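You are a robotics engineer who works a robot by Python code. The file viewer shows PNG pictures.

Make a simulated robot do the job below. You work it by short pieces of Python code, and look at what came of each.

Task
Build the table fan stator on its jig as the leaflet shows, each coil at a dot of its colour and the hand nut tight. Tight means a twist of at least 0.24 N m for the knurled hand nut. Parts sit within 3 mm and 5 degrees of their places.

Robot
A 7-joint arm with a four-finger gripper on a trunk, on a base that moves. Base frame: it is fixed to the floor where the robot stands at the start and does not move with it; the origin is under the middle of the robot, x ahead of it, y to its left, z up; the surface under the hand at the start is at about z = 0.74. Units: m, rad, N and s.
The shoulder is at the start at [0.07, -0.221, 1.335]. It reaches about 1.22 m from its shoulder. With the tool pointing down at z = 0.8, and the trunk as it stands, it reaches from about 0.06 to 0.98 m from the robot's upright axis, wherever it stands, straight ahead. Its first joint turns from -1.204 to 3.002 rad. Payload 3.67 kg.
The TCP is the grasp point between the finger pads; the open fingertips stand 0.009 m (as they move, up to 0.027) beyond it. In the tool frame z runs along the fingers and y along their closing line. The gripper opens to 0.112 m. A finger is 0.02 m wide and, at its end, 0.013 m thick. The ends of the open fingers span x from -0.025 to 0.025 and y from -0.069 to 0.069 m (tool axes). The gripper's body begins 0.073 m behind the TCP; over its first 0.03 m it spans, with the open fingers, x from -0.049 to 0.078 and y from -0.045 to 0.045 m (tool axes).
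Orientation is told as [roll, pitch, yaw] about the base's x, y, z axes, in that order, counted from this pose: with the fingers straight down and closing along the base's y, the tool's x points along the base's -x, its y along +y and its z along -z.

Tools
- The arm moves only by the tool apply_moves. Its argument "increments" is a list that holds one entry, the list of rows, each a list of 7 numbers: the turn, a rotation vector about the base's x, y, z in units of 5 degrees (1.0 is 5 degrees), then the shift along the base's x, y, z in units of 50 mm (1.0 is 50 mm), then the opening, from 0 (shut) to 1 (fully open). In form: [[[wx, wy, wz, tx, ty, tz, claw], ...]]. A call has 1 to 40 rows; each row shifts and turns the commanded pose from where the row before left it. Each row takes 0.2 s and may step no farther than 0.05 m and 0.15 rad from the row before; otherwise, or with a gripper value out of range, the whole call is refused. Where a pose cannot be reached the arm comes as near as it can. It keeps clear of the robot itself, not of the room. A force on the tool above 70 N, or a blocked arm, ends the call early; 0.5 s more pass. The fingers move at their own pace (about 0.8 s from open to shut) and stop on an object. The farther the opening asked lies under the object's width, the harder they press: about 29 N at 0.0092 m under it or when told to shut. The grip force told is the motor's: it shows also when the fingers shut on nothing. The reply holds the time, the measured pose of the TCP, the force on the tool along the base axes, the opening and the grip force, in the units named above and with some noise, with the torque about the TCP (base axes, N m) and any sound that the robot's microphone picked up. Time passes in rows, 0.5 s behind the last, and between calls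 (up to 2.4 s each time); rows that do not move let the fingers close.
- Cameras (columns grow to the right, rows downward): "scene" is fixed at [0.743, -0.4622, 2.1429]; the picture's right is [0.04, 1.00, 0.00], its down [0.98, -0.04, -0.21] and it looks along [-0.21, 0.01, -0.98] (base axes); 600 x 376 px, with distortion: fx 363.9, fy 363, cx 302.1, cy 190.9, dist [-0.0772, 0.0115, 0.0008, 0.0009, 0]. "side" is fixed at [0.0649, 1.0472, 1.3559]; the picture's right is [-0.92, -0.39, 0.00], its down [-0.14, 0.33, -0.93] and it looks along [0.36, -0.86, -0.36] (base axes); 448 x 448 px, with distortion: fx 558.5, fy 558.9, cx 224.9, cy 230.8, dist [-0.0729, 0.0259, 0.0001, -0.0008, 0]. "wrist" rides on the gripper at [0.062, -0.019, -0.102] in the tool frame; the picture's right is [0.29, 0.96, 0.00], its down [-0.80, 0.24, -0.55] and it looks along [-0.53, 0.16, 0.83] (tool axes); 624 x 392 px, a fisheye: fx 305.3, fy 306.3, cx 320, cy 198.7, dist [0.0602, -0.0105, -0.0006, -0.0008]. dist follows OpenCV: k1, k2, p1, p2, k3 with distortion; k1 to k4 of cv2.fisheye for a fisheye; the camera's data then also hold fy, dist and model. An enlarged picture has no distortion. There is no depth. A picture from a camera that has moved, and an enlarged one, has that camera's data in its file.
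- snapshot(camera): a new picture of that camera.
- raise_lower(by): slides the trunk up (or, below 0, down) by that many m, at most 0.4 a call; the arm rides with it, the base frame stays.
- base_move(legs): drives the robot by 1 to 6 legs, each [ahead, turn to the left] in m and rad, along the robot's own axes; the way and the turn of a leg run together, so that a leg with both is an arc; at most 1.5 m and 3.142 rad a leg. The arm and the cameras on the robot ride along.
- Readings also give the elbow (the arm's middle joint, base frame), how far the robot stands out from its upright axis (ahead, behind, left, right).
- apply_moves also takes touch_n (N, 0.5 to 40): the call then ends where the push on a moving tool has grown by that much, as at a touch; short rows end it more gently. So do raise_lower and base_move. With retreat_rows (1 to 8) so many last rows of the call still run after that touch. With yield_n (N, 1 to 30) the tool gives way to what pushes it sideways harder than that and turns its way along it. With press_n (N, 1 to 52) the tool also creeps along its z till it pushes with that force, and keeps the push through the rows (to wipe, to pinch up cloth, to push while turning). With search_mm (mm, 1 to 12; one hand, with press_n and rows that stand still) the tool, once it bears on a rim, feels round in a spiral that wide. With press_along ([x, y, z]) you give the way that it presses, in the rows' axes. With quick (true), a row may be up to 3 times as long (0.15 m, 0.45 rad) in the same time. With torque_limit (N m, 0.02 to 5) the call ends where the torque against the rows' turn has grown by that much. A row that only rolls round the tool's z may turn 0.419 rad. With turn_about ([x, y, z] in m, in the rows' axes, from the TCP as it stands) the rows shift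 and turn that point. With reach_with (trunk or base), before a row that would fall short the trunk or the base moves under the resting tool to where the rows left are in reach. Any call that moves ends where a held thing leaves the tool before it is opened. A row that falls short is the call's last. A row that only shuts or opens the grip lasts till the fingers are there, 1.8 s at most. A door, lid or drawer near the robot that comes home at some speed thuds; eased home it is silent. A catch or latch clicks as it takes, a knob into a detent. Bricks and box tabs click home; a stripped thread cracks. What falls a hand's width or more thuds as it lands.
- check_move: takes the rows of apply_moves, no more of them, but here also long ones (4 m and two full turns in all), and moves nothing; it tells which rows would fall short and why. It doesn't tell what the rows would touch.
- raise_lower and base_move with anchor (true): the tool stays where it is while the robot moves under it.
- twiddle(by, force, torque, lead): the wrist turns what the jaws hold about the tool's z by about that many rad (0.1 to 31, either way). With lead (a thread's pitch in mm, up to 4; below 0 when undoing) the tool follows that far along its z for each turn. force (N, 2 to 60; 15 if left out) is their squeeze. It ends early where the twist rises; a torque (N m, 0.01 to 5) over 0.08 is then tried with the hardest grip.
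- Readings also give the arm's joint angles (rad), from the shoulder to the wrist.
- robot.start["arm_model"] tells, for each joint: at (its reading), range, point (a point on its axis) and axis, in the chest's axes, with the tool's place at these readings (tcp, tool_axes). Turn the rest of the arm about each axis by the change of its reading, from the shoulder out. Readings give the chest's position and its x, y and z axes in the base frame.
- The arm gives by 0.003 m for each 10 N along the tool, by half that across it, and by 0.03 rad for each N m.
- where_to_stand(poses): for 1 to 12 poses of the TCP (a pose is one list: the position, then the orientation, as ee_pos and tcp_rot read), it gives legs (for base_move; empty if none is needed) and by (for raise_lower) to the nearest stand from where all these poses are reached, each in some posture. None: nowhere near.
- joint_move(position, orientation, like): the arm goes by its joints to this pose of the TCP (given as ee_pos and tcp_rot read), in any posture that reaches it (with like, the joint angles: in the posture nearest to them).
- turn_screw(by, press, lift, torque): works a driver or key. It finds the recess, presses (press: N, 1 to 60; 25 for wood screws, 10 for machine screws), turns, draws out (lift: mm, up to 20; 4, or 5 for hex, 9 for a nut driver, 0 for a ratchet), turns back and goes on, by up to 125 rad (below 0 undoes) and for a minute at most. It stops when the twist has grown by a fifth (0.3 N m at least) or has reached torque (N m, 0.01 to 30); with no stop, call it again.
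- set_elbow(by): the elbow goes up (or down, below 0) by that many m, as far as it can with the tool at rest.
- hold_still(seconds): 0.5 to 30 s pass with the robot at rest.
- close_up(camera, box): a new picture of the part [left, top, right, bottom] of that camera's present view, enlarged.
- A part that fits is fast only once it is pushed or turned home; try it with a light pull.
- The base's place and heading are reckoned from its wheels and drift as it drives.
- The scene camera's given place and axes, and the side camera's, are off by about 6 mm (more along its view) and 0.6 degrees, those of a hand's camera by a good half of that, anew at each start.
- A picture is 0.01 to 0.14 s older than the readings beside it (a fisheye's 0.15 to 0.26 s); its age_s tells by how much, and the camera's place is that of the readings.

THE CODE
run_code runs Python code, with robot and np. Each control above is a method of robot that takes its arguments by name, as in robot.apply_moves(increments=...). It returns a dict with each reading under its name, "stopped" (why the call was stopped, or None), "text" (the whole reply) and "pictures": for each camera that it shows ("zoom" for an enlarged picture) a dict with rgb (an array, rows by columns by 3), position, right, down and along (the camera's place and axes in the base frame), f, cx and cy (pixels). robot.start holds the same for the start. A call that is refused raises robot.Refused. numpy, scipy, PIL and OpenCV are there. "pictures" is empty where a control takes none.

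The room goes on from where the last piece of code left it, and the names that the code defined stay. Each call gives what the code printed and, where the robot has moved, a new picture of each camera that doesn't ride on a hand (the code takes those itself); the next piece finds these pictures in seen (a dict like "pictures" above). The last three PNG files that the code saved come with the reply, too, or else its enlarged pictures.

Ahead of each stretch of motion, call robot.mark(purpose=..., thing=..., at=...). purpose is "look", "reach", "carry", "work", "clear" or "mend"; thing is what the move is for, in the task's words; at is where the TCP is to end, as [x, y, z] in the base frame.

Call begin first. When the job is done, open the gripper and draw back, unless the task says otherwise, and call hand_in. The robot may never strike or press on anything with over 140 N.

Request:
begin()

```text
The code runs in /workdir/runs/start0.
t: 0.0
ee_pos: [0.4821, -0.7993, 1.0153]
tcp_rot: [0.0, 0.0, 0.001]
wrist_force: [-0.5, 1.0, -0.4]
ft_torque: [-0.03, -0.03, 0.01]
grip_width: 0.1122
grasp_force: 0.1
joint angles: [2.477, 0.663, -0.731, 1.698, 0.099, -0.545, -1.028]
elbow: [0.3351, -0.5599, 1.6268]
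trunk travel left (down, up): [-0.783, 0.057]
robot x, y, heading: [0.0014, -0.0023, -0.001]
stands out: [0.549, 0.28, 0.3, 0.878]
chest position: [0.0011, -0.0017, 1.3355]
chest axes: [[1.0, 0.0, -0.0003], [0.0, 1.0, 0.0009], [0.0003, -0.0009, 1.0]]
at 0 s; pictures: scene, side
```

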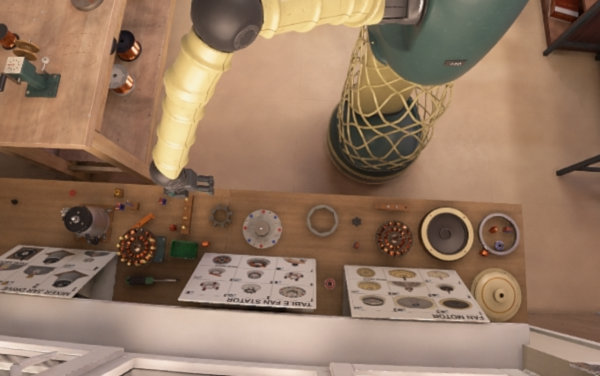

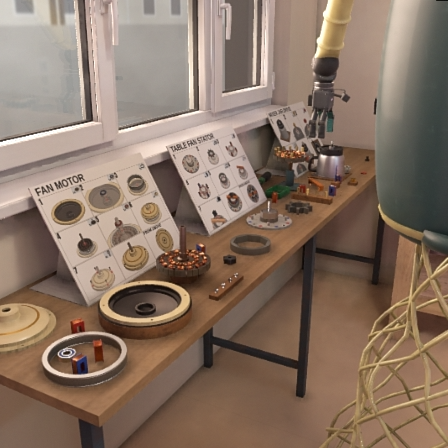

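```python
import numpy as np, cv2
from PIL import Image
def save(p,name):
    Image.fromarray(np.asarray(p['rgb'] if isinstance(p,dict) else p).astype(np.uint8)).save(name)
r=robot.close_up(camera='scene',box=[170,240,330,320])
p=r['pictures']['zoom']; print({k:(v if k!='rgb' else v.shape) for k,v in p.items()})
save(np.rot90(p['rgb'],2),'leaf.png')
r=robot.close_up(camera='scene',box=[160,180,300,270]); save(r['pictures']['zoom'],'a.png')
r=robot.close_up(camera='side',box=[160,115,280,235]); save(r['pictures']['zoom'],'b.png')
print(robot.start.keys())
print(robot.start['arm_model'])
```

```text
{'position': array([ 0.743 , -0.4622,  2.1429]), 'right': array([0.0421, 0.9991, 0.    ]), 'down': array([ 0.9777, -0.0412, -0.2059]), 'along': array([-0.2057,  0.0087, -0.9786]), 'f': 1339.2, 'cx': 496.3, 'cy': -145.2, 'age_s': 0.072, 'rgb': (377, 600, 3)}
dict_keys(['stopped', 'text', 't', 'ee_pos', 'tcp_rot', 'wrist_force', 'ft_torque', 'grip_width', 'grasp_force', 'joint angles', 'elbow', 'trunk travel left (down, up)', 'robot x, y, heading', 'stands out', 'chest position', 'chest axes', 'pictures', 'arm_model'])
{'at': [2.4768, 0.66305, -0.73182, 1.6989, 0.10018, -0.54419, -1.0287], 'range': [[-1.15192, 2.96706], [-0.40143, 2.56563], [-2.56563, 2.56563], [0.03491, 2.51327], [-2.86234, 2.86234], [-2.00713, 2.00713], [-3.00197, 3.00197]], 'point': [[0.0696, -0.135, 0.0002], [0.0696, -0.2203, 0.0003], [0.1455, -0.3162, 0.0971], [0.3345, -0.5593, 0.2946], [0.3947, -0.6524, 0.1821], [0.482, -0.7974, -0.097], [0.482, -0.7975, -0.152]], 'axis': [[0.0, -1.0, 0.0009], [0.7872, -0.0005, -0.6167], [0.4861, -0.6149, 0.621], [0.8084, 0.5863, -0.0521], [0.2672, -0.4444, -0.855], [-0.8568, -0.5157, 0.0003], [0.0002, -0.0009, -1.0]], 'slides': [False, False, False, False, False, False, False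], 'tcp': [0.482, -0.7976, -0.3185], 'tool_axes': [[-1.0, 0.0003, -0.0002], [0.0003, 1.0, -0.0009], [0.0002, -0.0009, -1.0]]}
at 0 s; pictures: leaf.png, a.png, b.png
```

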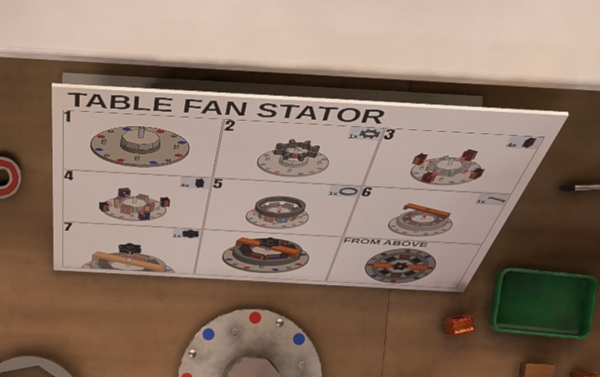

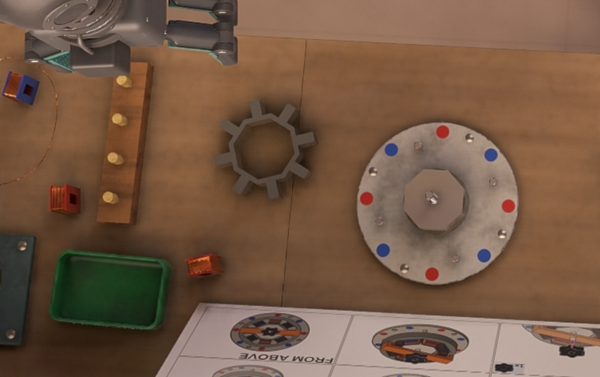

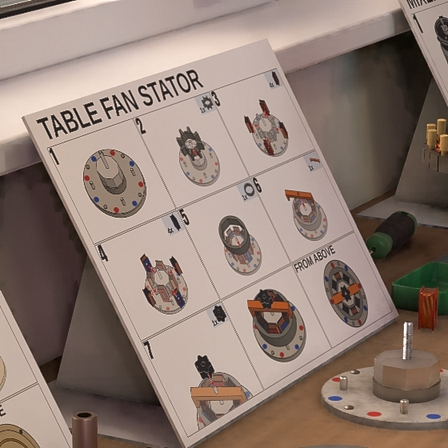

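```python
def zoom(cam,box):
    return robot.close_up(camera=cam,box=list(box))['pictures']['zoom']
def up(a,k):
    return cv2.resize(np.ascontiguousarray(a),None,fx=k,fy=k,interpolation=cv2.INTER_CUBIC)
ims=[]
for b in ([230,250,320,306],[175,250,265,306]):
    ims.append(up(np.rot90(zoom('scene',b)['rgb'],2),2))
save(np.vstack(ims),'leaf.png')
ims=[]
for b in ([175,130,225,180],[205,130,255,180],[185,170,245,230],[215,160,275,220]):
    ims.append(up(zoom('side',b)['rgb'],1.6))
save(np.vstack([np.hstack(ims[:2]),np.hstack(ims[2:])]),'b.png')
```

```text
at 0 s; pictures: leaf.png, b.png
```

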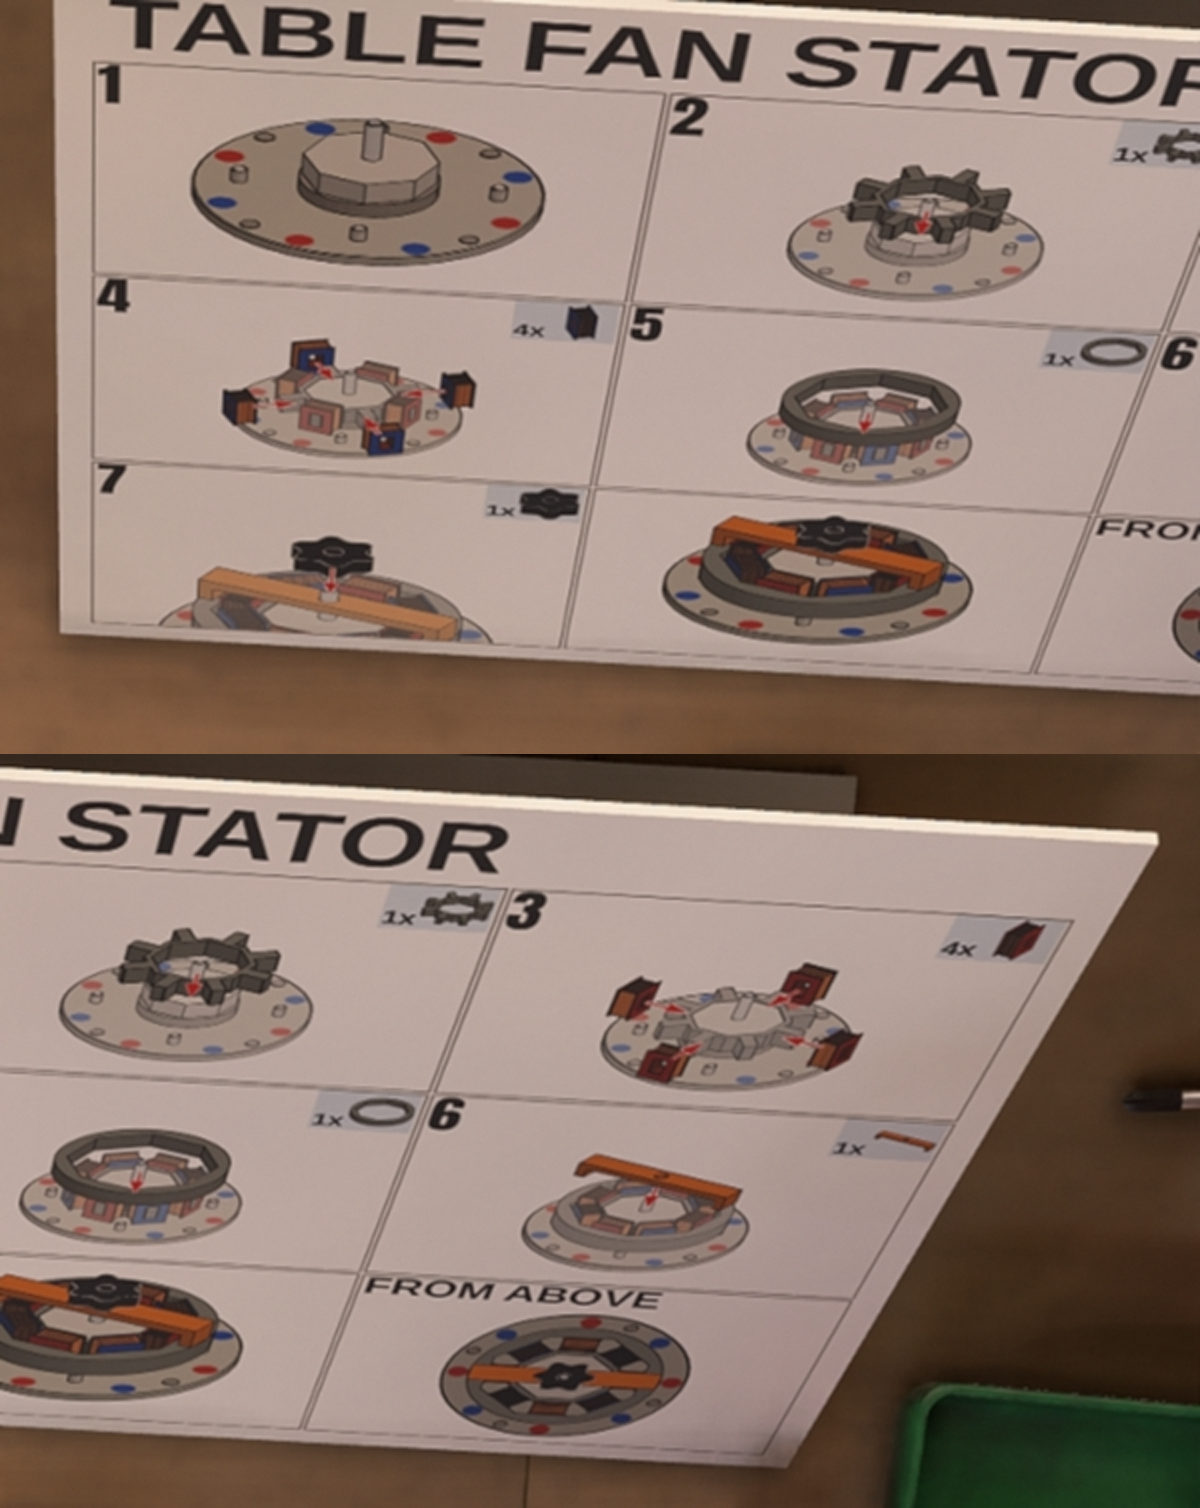

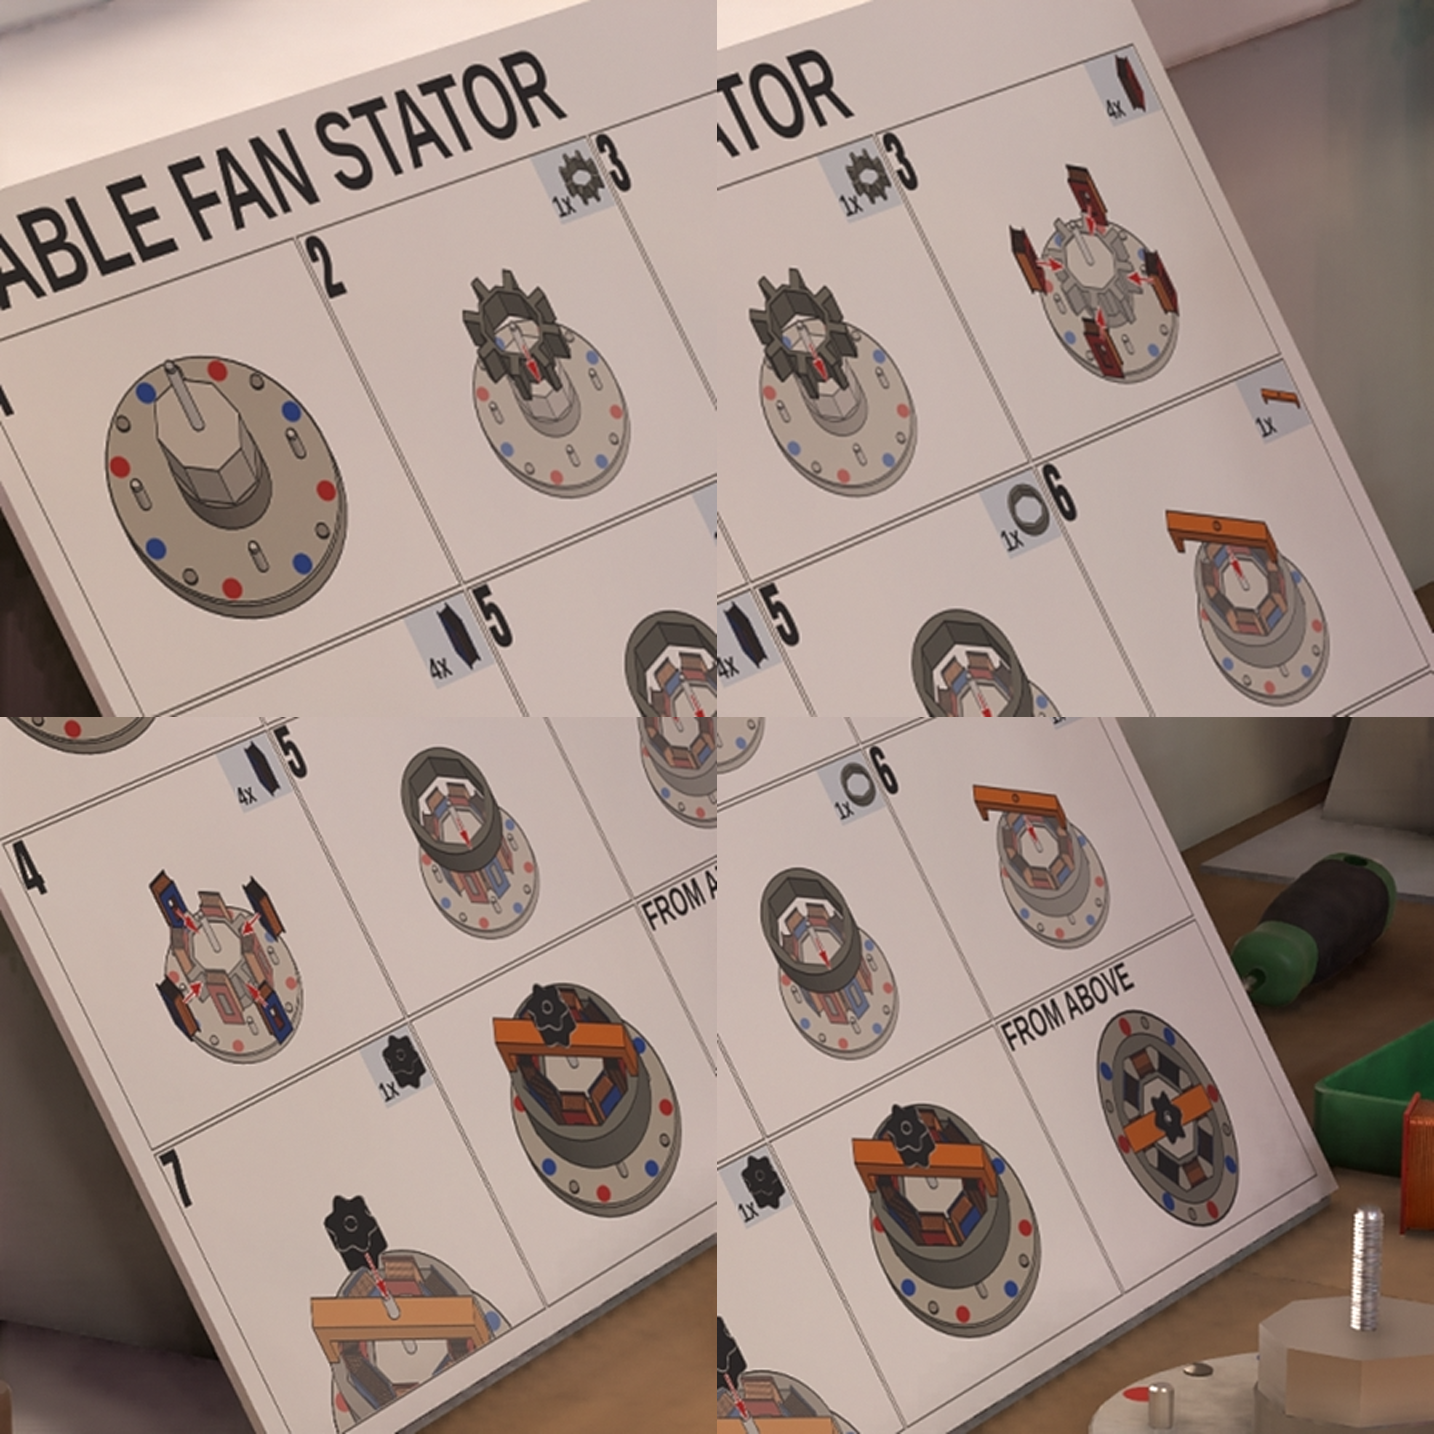

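```python
ims=[]
for b in ([50,175,150,238],[110,175,210,238],[110,225,210,288]):
    ims.append(up(zoom('scene',b)['rgb'],2))
save(np.vstack(ims),'a.png')
ims=[]
for b in ([290,190,390,253],[370,190,470,253],[440,200,540,263]):
    ims.append(up(zoom('scene',b)['rgb'],2))
save(np.vstack(ims),'b.png')
ims=[]
for b in ([260,150,340,230],[300,135,380,215],[220,190,300,270],[170,220,250,300]):
    ims.append(up(zoom('side',b)['rgb'],1.6))
save(np.vstack([np.hstack(ims[:2]),np.hstack(ims[2:])]),'c.png')
```

```text
at 0 s; pictures: c.png
```

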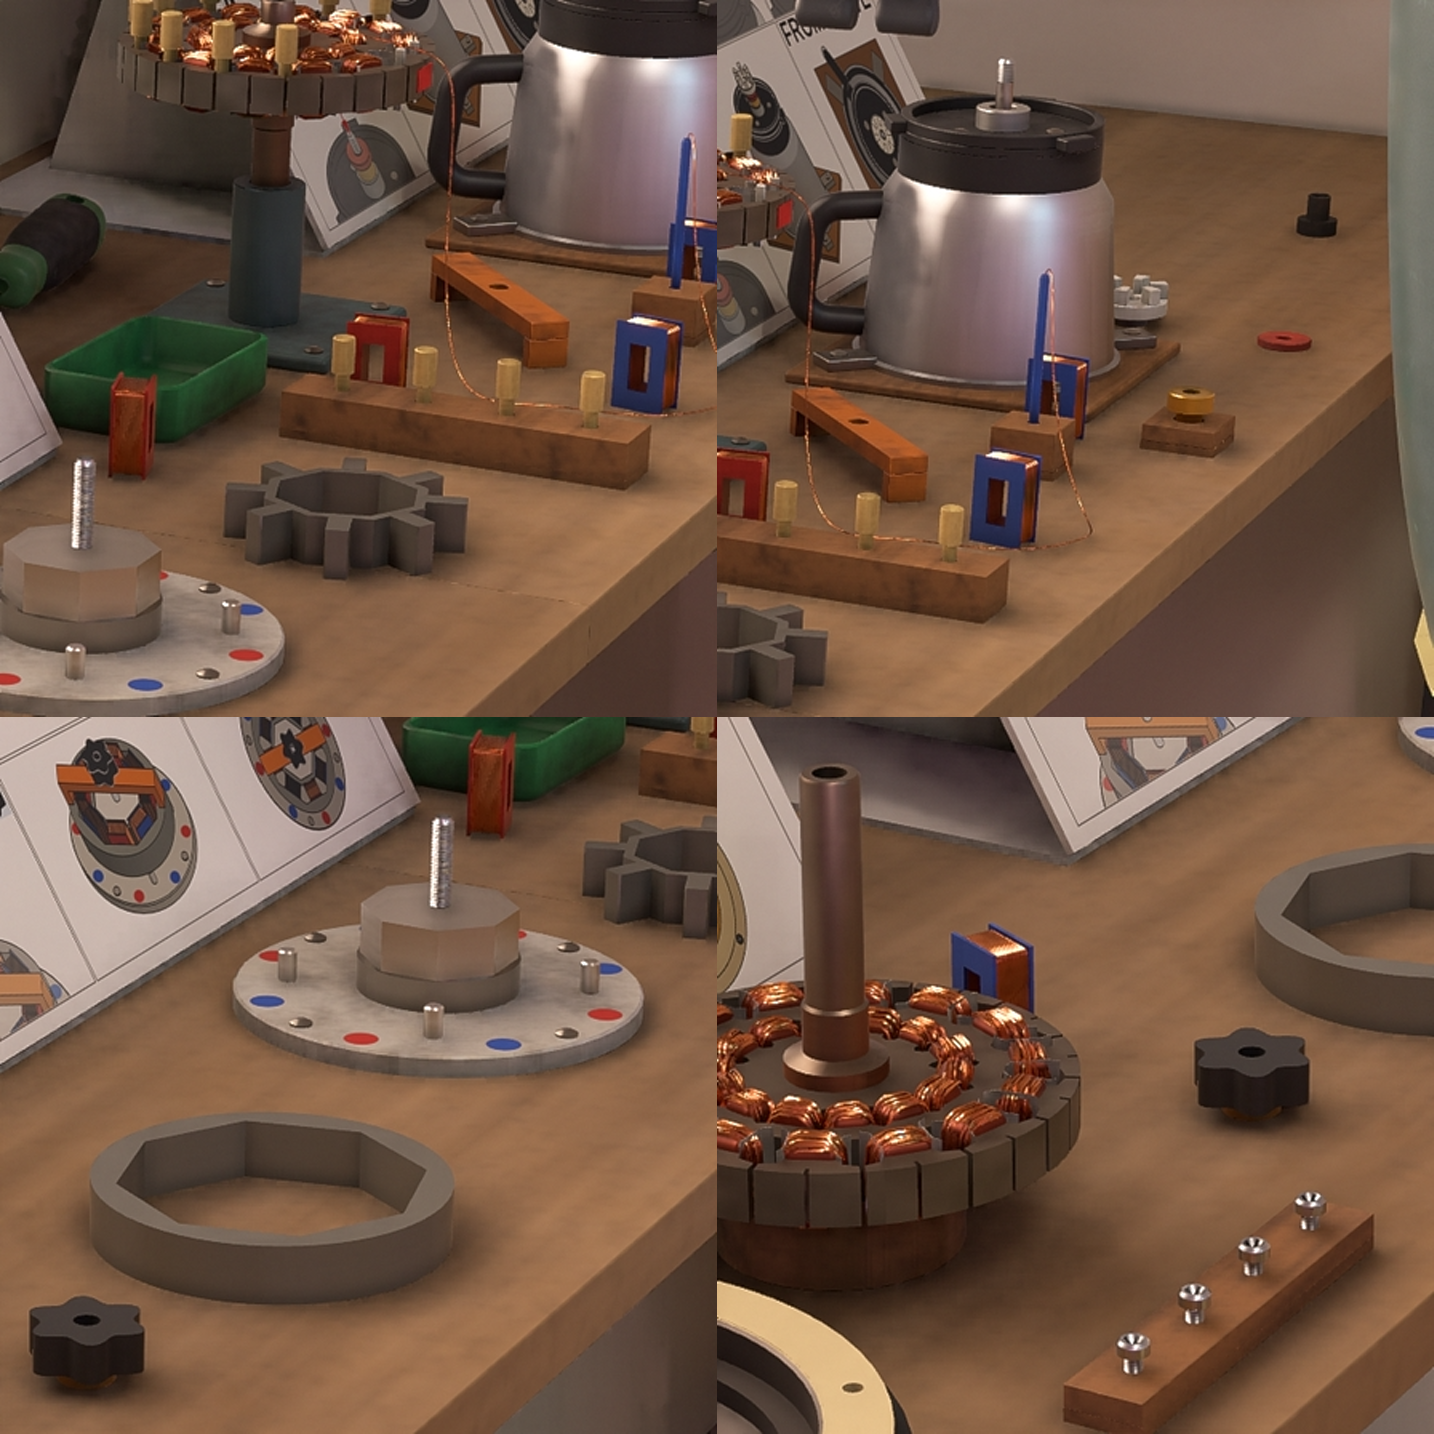

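View /workdir/runs/start0/a.png

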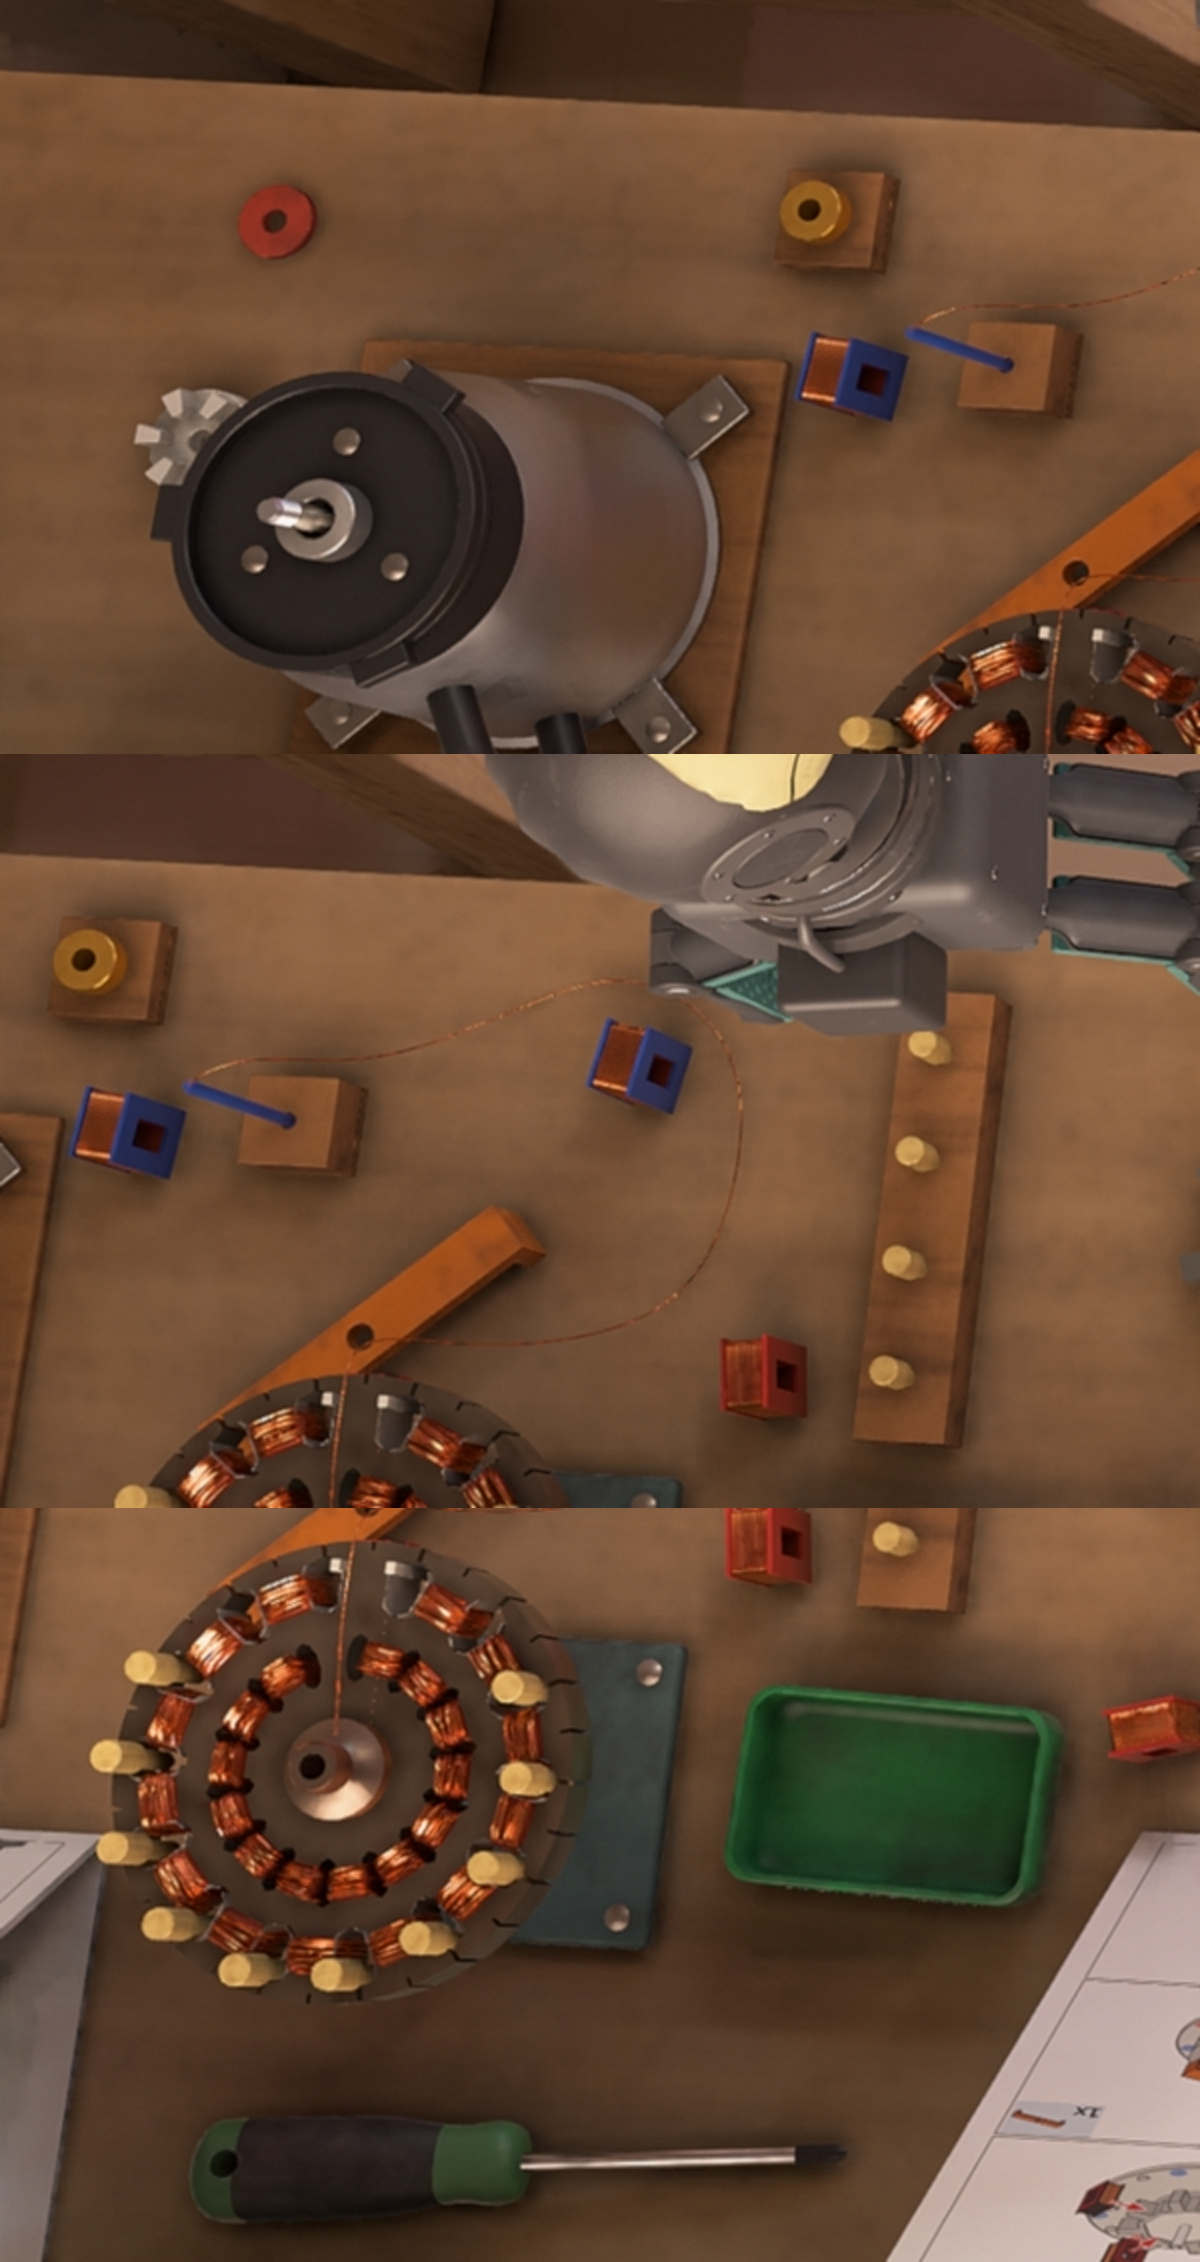

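View /workdir/runs/start0/b.png

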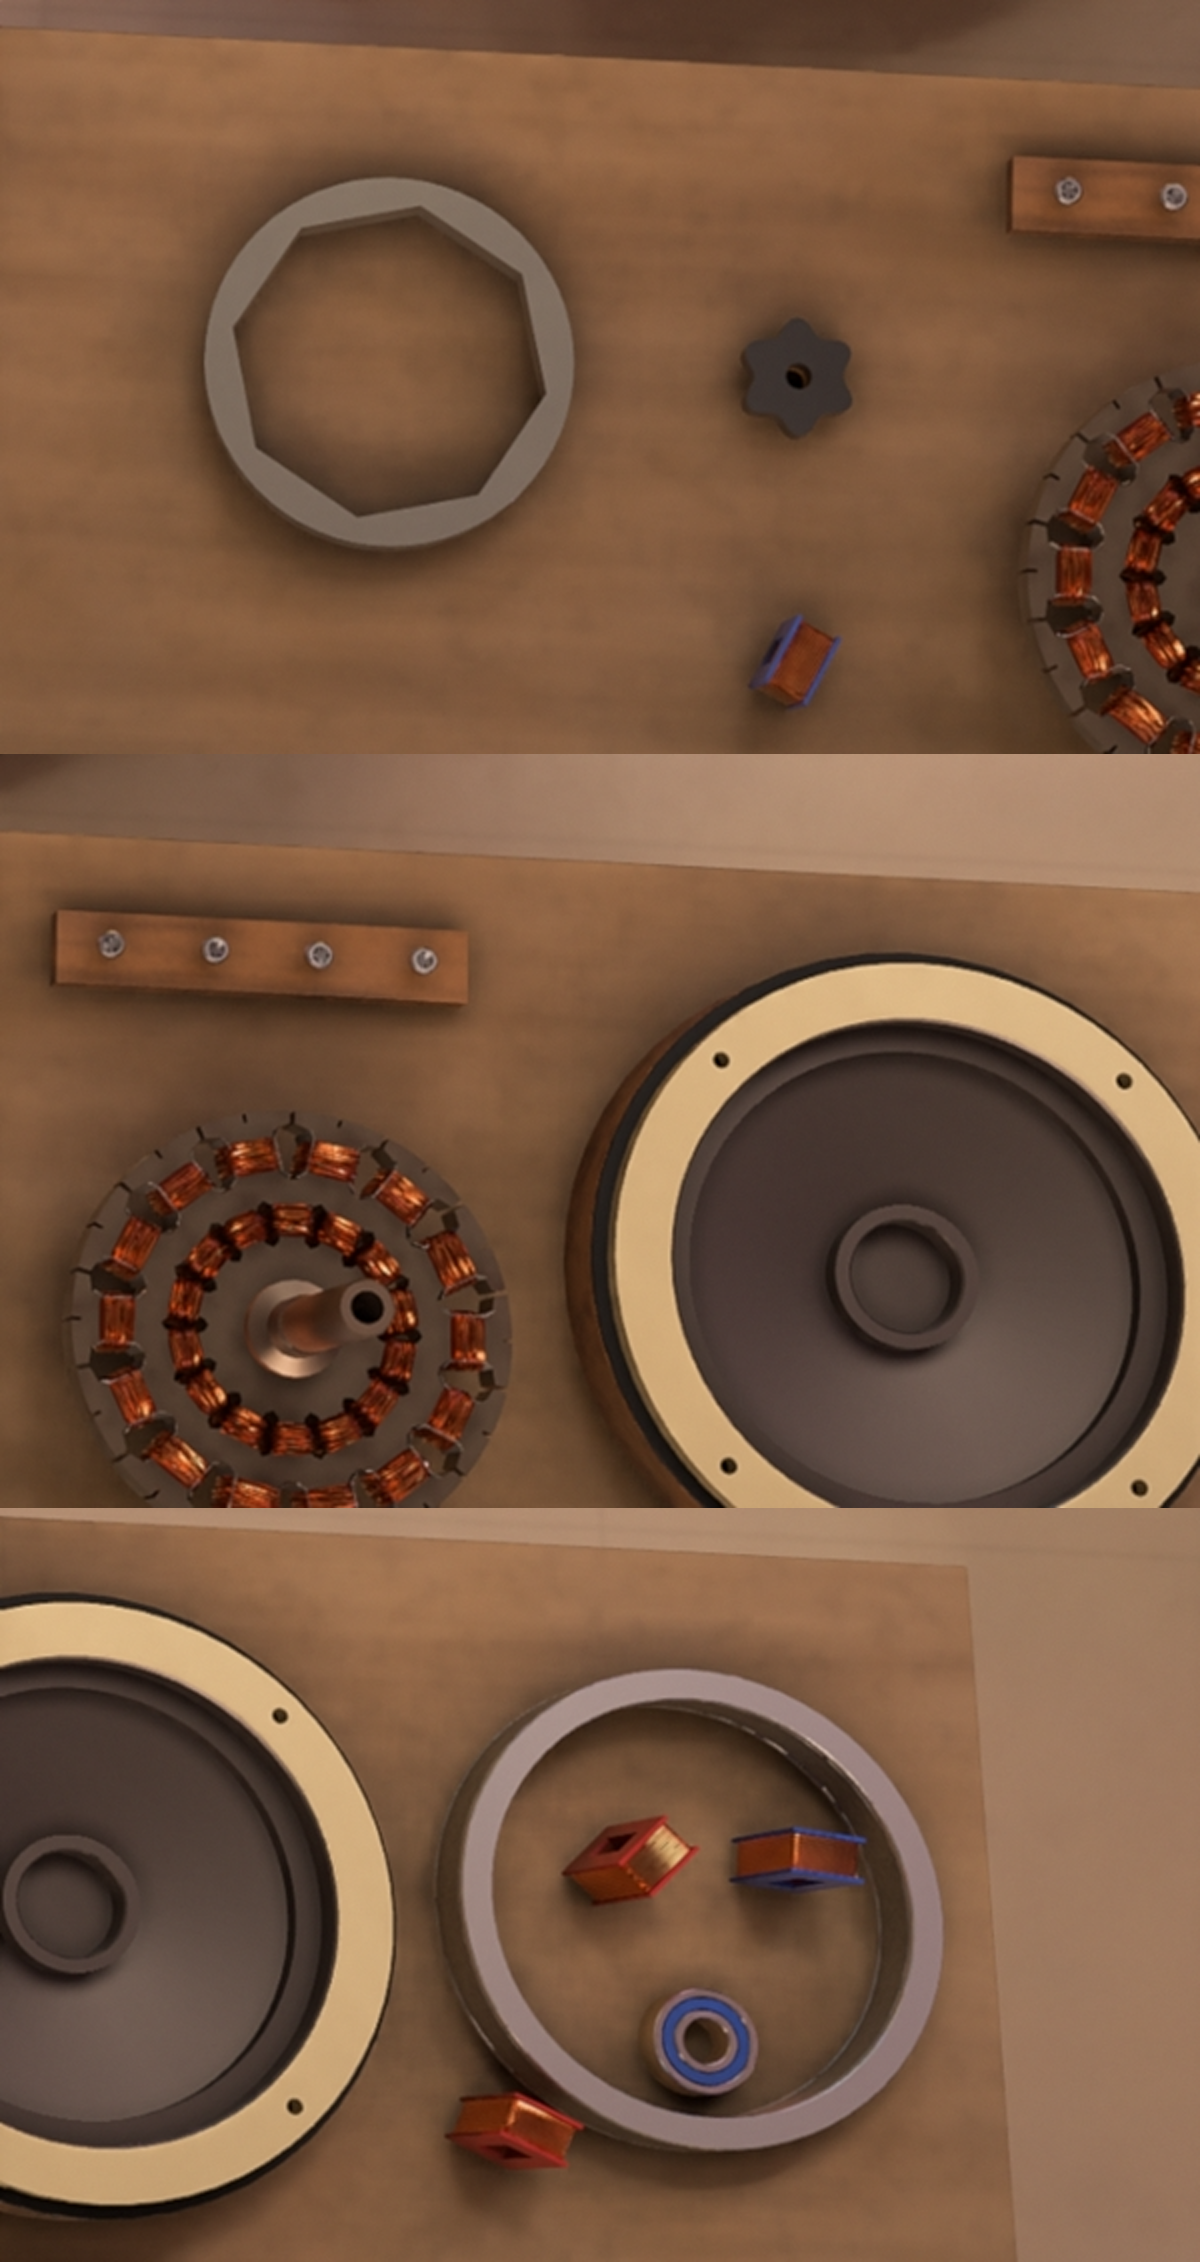

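```python
r=robot.snapshot(camera='wrist'); print(r['text']); p=r['pictures']['wrist']; print({k:(v if k!='rgb' else v.shape) for k,v in p.items()})
save(up(p['rgb'],2),'w.png')
ims=[]
for b in ([35,305,135,405],[290,55,370,135]):
    ims.append(up(zoom('side',b)['rgb'],1.8))
save(np.hstack(ims),'c.png')
```

```text
taken
{'position': array([ 0.4202, -0.818 ,  1.1165]), 'right': array([-2.877e-01,  9.577e-01,  9.000e-04]), 'down': array([0.7979, 0.2392, 0.5533]), 'along': array([ 0.5297,  0.1599, -0.833 ]), 'f': 305.3, 'cx': 320.0, 'cy': 198.7, 'fy': 306.3, 'dist': array([ 0.0602, -0.0105, -0.0006, -0.0008]), 'model': 'fisheye', 'age_s': 0.248, 'rgb': (392, 624, 3)}
at 0 s; pictures: w.png, c.png
```

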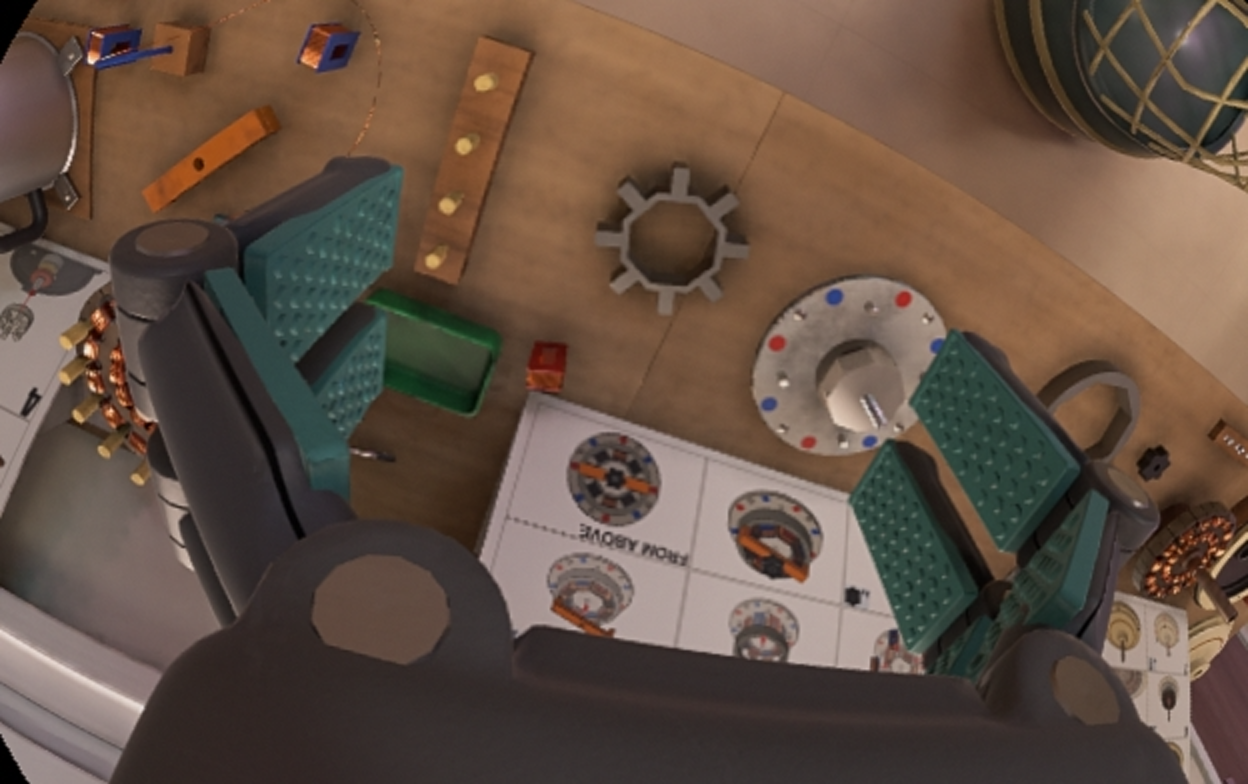

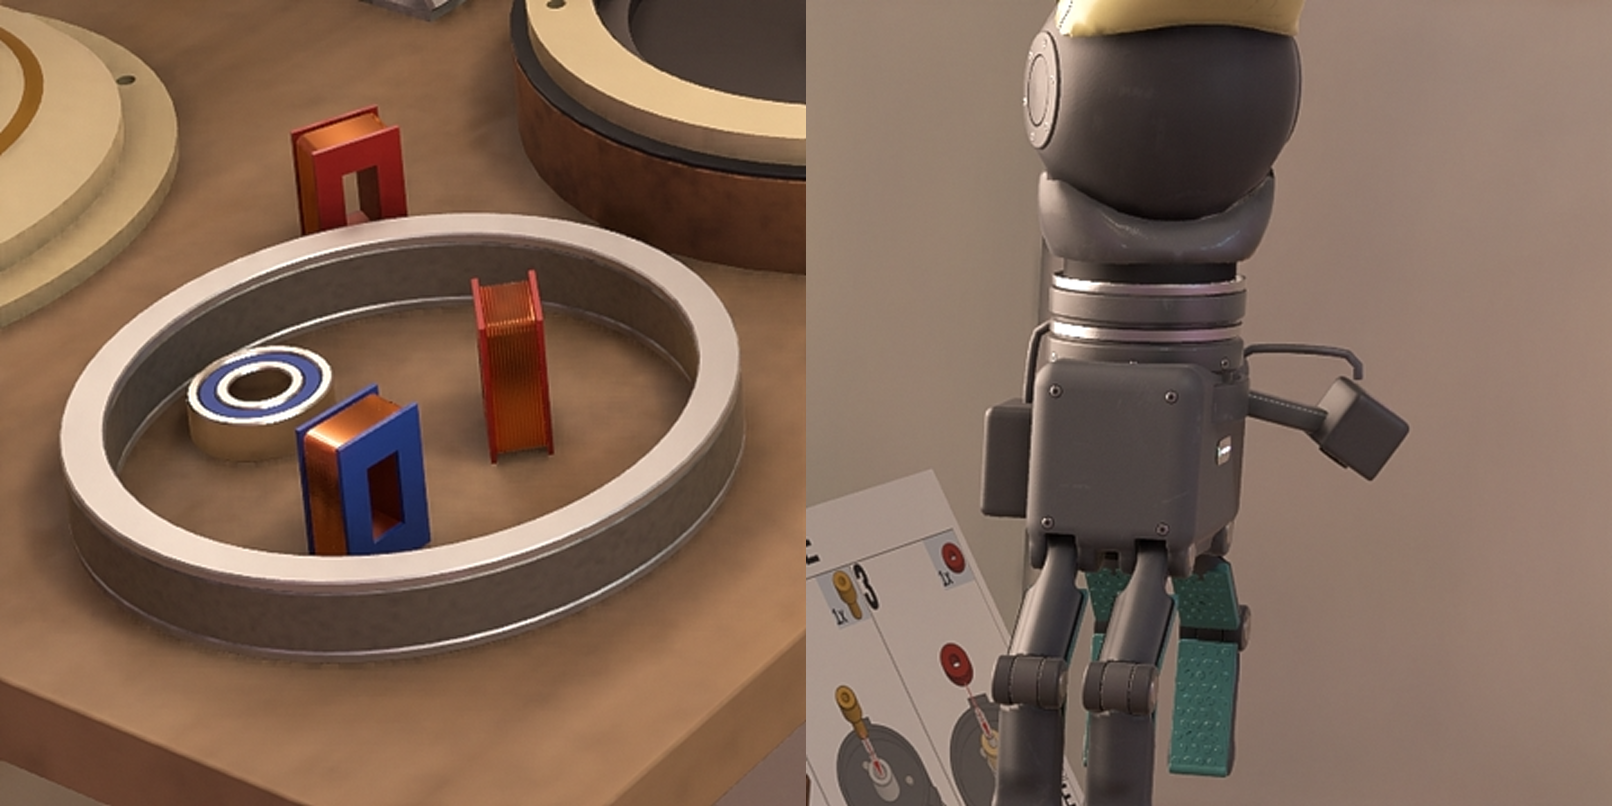

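```python
Z={}
Z['side_hand']=zoom('side',[295,85,355,145])
Z['side_jig']=zoom('side',[240,185,300,245])
save(np.hstack([up(Z['side_hand']['rgb'],2),up(Z['side_jig']['rgb'],2)]),'c.png')
Z['sc_jig']=zoom('scene',[227,206,299,251])
Z['sc_core']=zoom('scene',[195,198,251,233])
save(np.vstack([up(Z['sc_jig']['rgb'],2),up(Z['sc_core']['rgb'],2)]),'a.png')
Z['w_core']=zoom('wrist',[265,74,409,164])
Z['w_jig']=zoom('wrist',[345,130,505,230])
save(np.vstack([up(Z['w_core']['rgb'],2),up(Z['w_jig']['rgb'],2)]),'b.png')
for k,p in Z.items(): print(k,{k:(v if k!='rgb' else v.shape) for k,v in p.items()})
```

```text
side_hand {'position': array([0.0649, 1.0472, 1.3559]), 'right': array([-0.9215, -0.3883,  0.    ]), 'down': array([-0.1385,  0.3288, -0.9342]), 'along': array([ 0.3627, -0.8609, -0.3567]), 'f': 4098.0, 'cx': -516.1, 'cy': 1078.8, 'age_s': 0.113, 'rgb': (448, 448, 3)}
side_jig {'position': array([0.0649, 1.0472, 1.3559]), 'right': array([-0.9215, -0.3883,  0.    ]), 'down': array([-0.1385,  0.3288, -0.9342]), 'along': array([ 0.3627, -0.8609, -0.3567]), 'f': 4155.4, 'cx': -112.3, 'cy': 341.7, 'age_s': 0.113, 'rgb': (448, 448, 3)}
sc_jig {'position': array([ 0.743 , -0.4622,  2.1429]), 'right': array([0.0421, 0.9991, 0.    ]), 'down': array([ 0.9777, -0.0412, -0.2059]), 'along': array([-0.2057,  0.0087, -0.9786]), 'f': 3012.8, 'cx': 625.5, 'cy': -125.3, 'age_s': 0.072, 'rgb': (377, 600, 3)}
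sc_core {'position': array([ 0.743 , -0.4622,  2.1429]), 'right': array([0.0421, 0.9991, 0.    ]), 'down': array([ 0.9777, -0.0412, -0.2059]), 'along': array([-0.2057,  0.0087, -0.9786]), 'f': 3841.0, 'cx': 1140.3, 'cy': -74.1, 'age_s': 0.072, 'rgb': (377, 600, 3)}
w_core {'position': array([ 0.4202, -0.818 ,  1.1165]), 'right': array([-2.877e-01,  9.577e-01,  9.000e-04]), 'down': array([0.7979, 0.2392, 0.5533]), 'along': array([ 0.5297,  0.1599, -0.833 ]), 'f': 1238.2, 'cx': 236.0, 'cy': 653.1, 'age_s': 0.248, 'rgb': (624, 624, 3)}
w_jig {'position': array([ 0.4202, -0.818 ,  1.1165]), 'right': array([-2.877e-01,  9.577e-01,  9.000e-04]), 'down': array([0.7979, 0.2392, 0.5533]), 'along': array([ 0.5297,  0.1599, -0.833 ]), 'f': 1032.3, 'cx': -85.1, 'cy': 384.0, 'age_s': 0.248, 'rgb': (624, 624, 3)}
at 0 s; pictures: c.png, a.png
```

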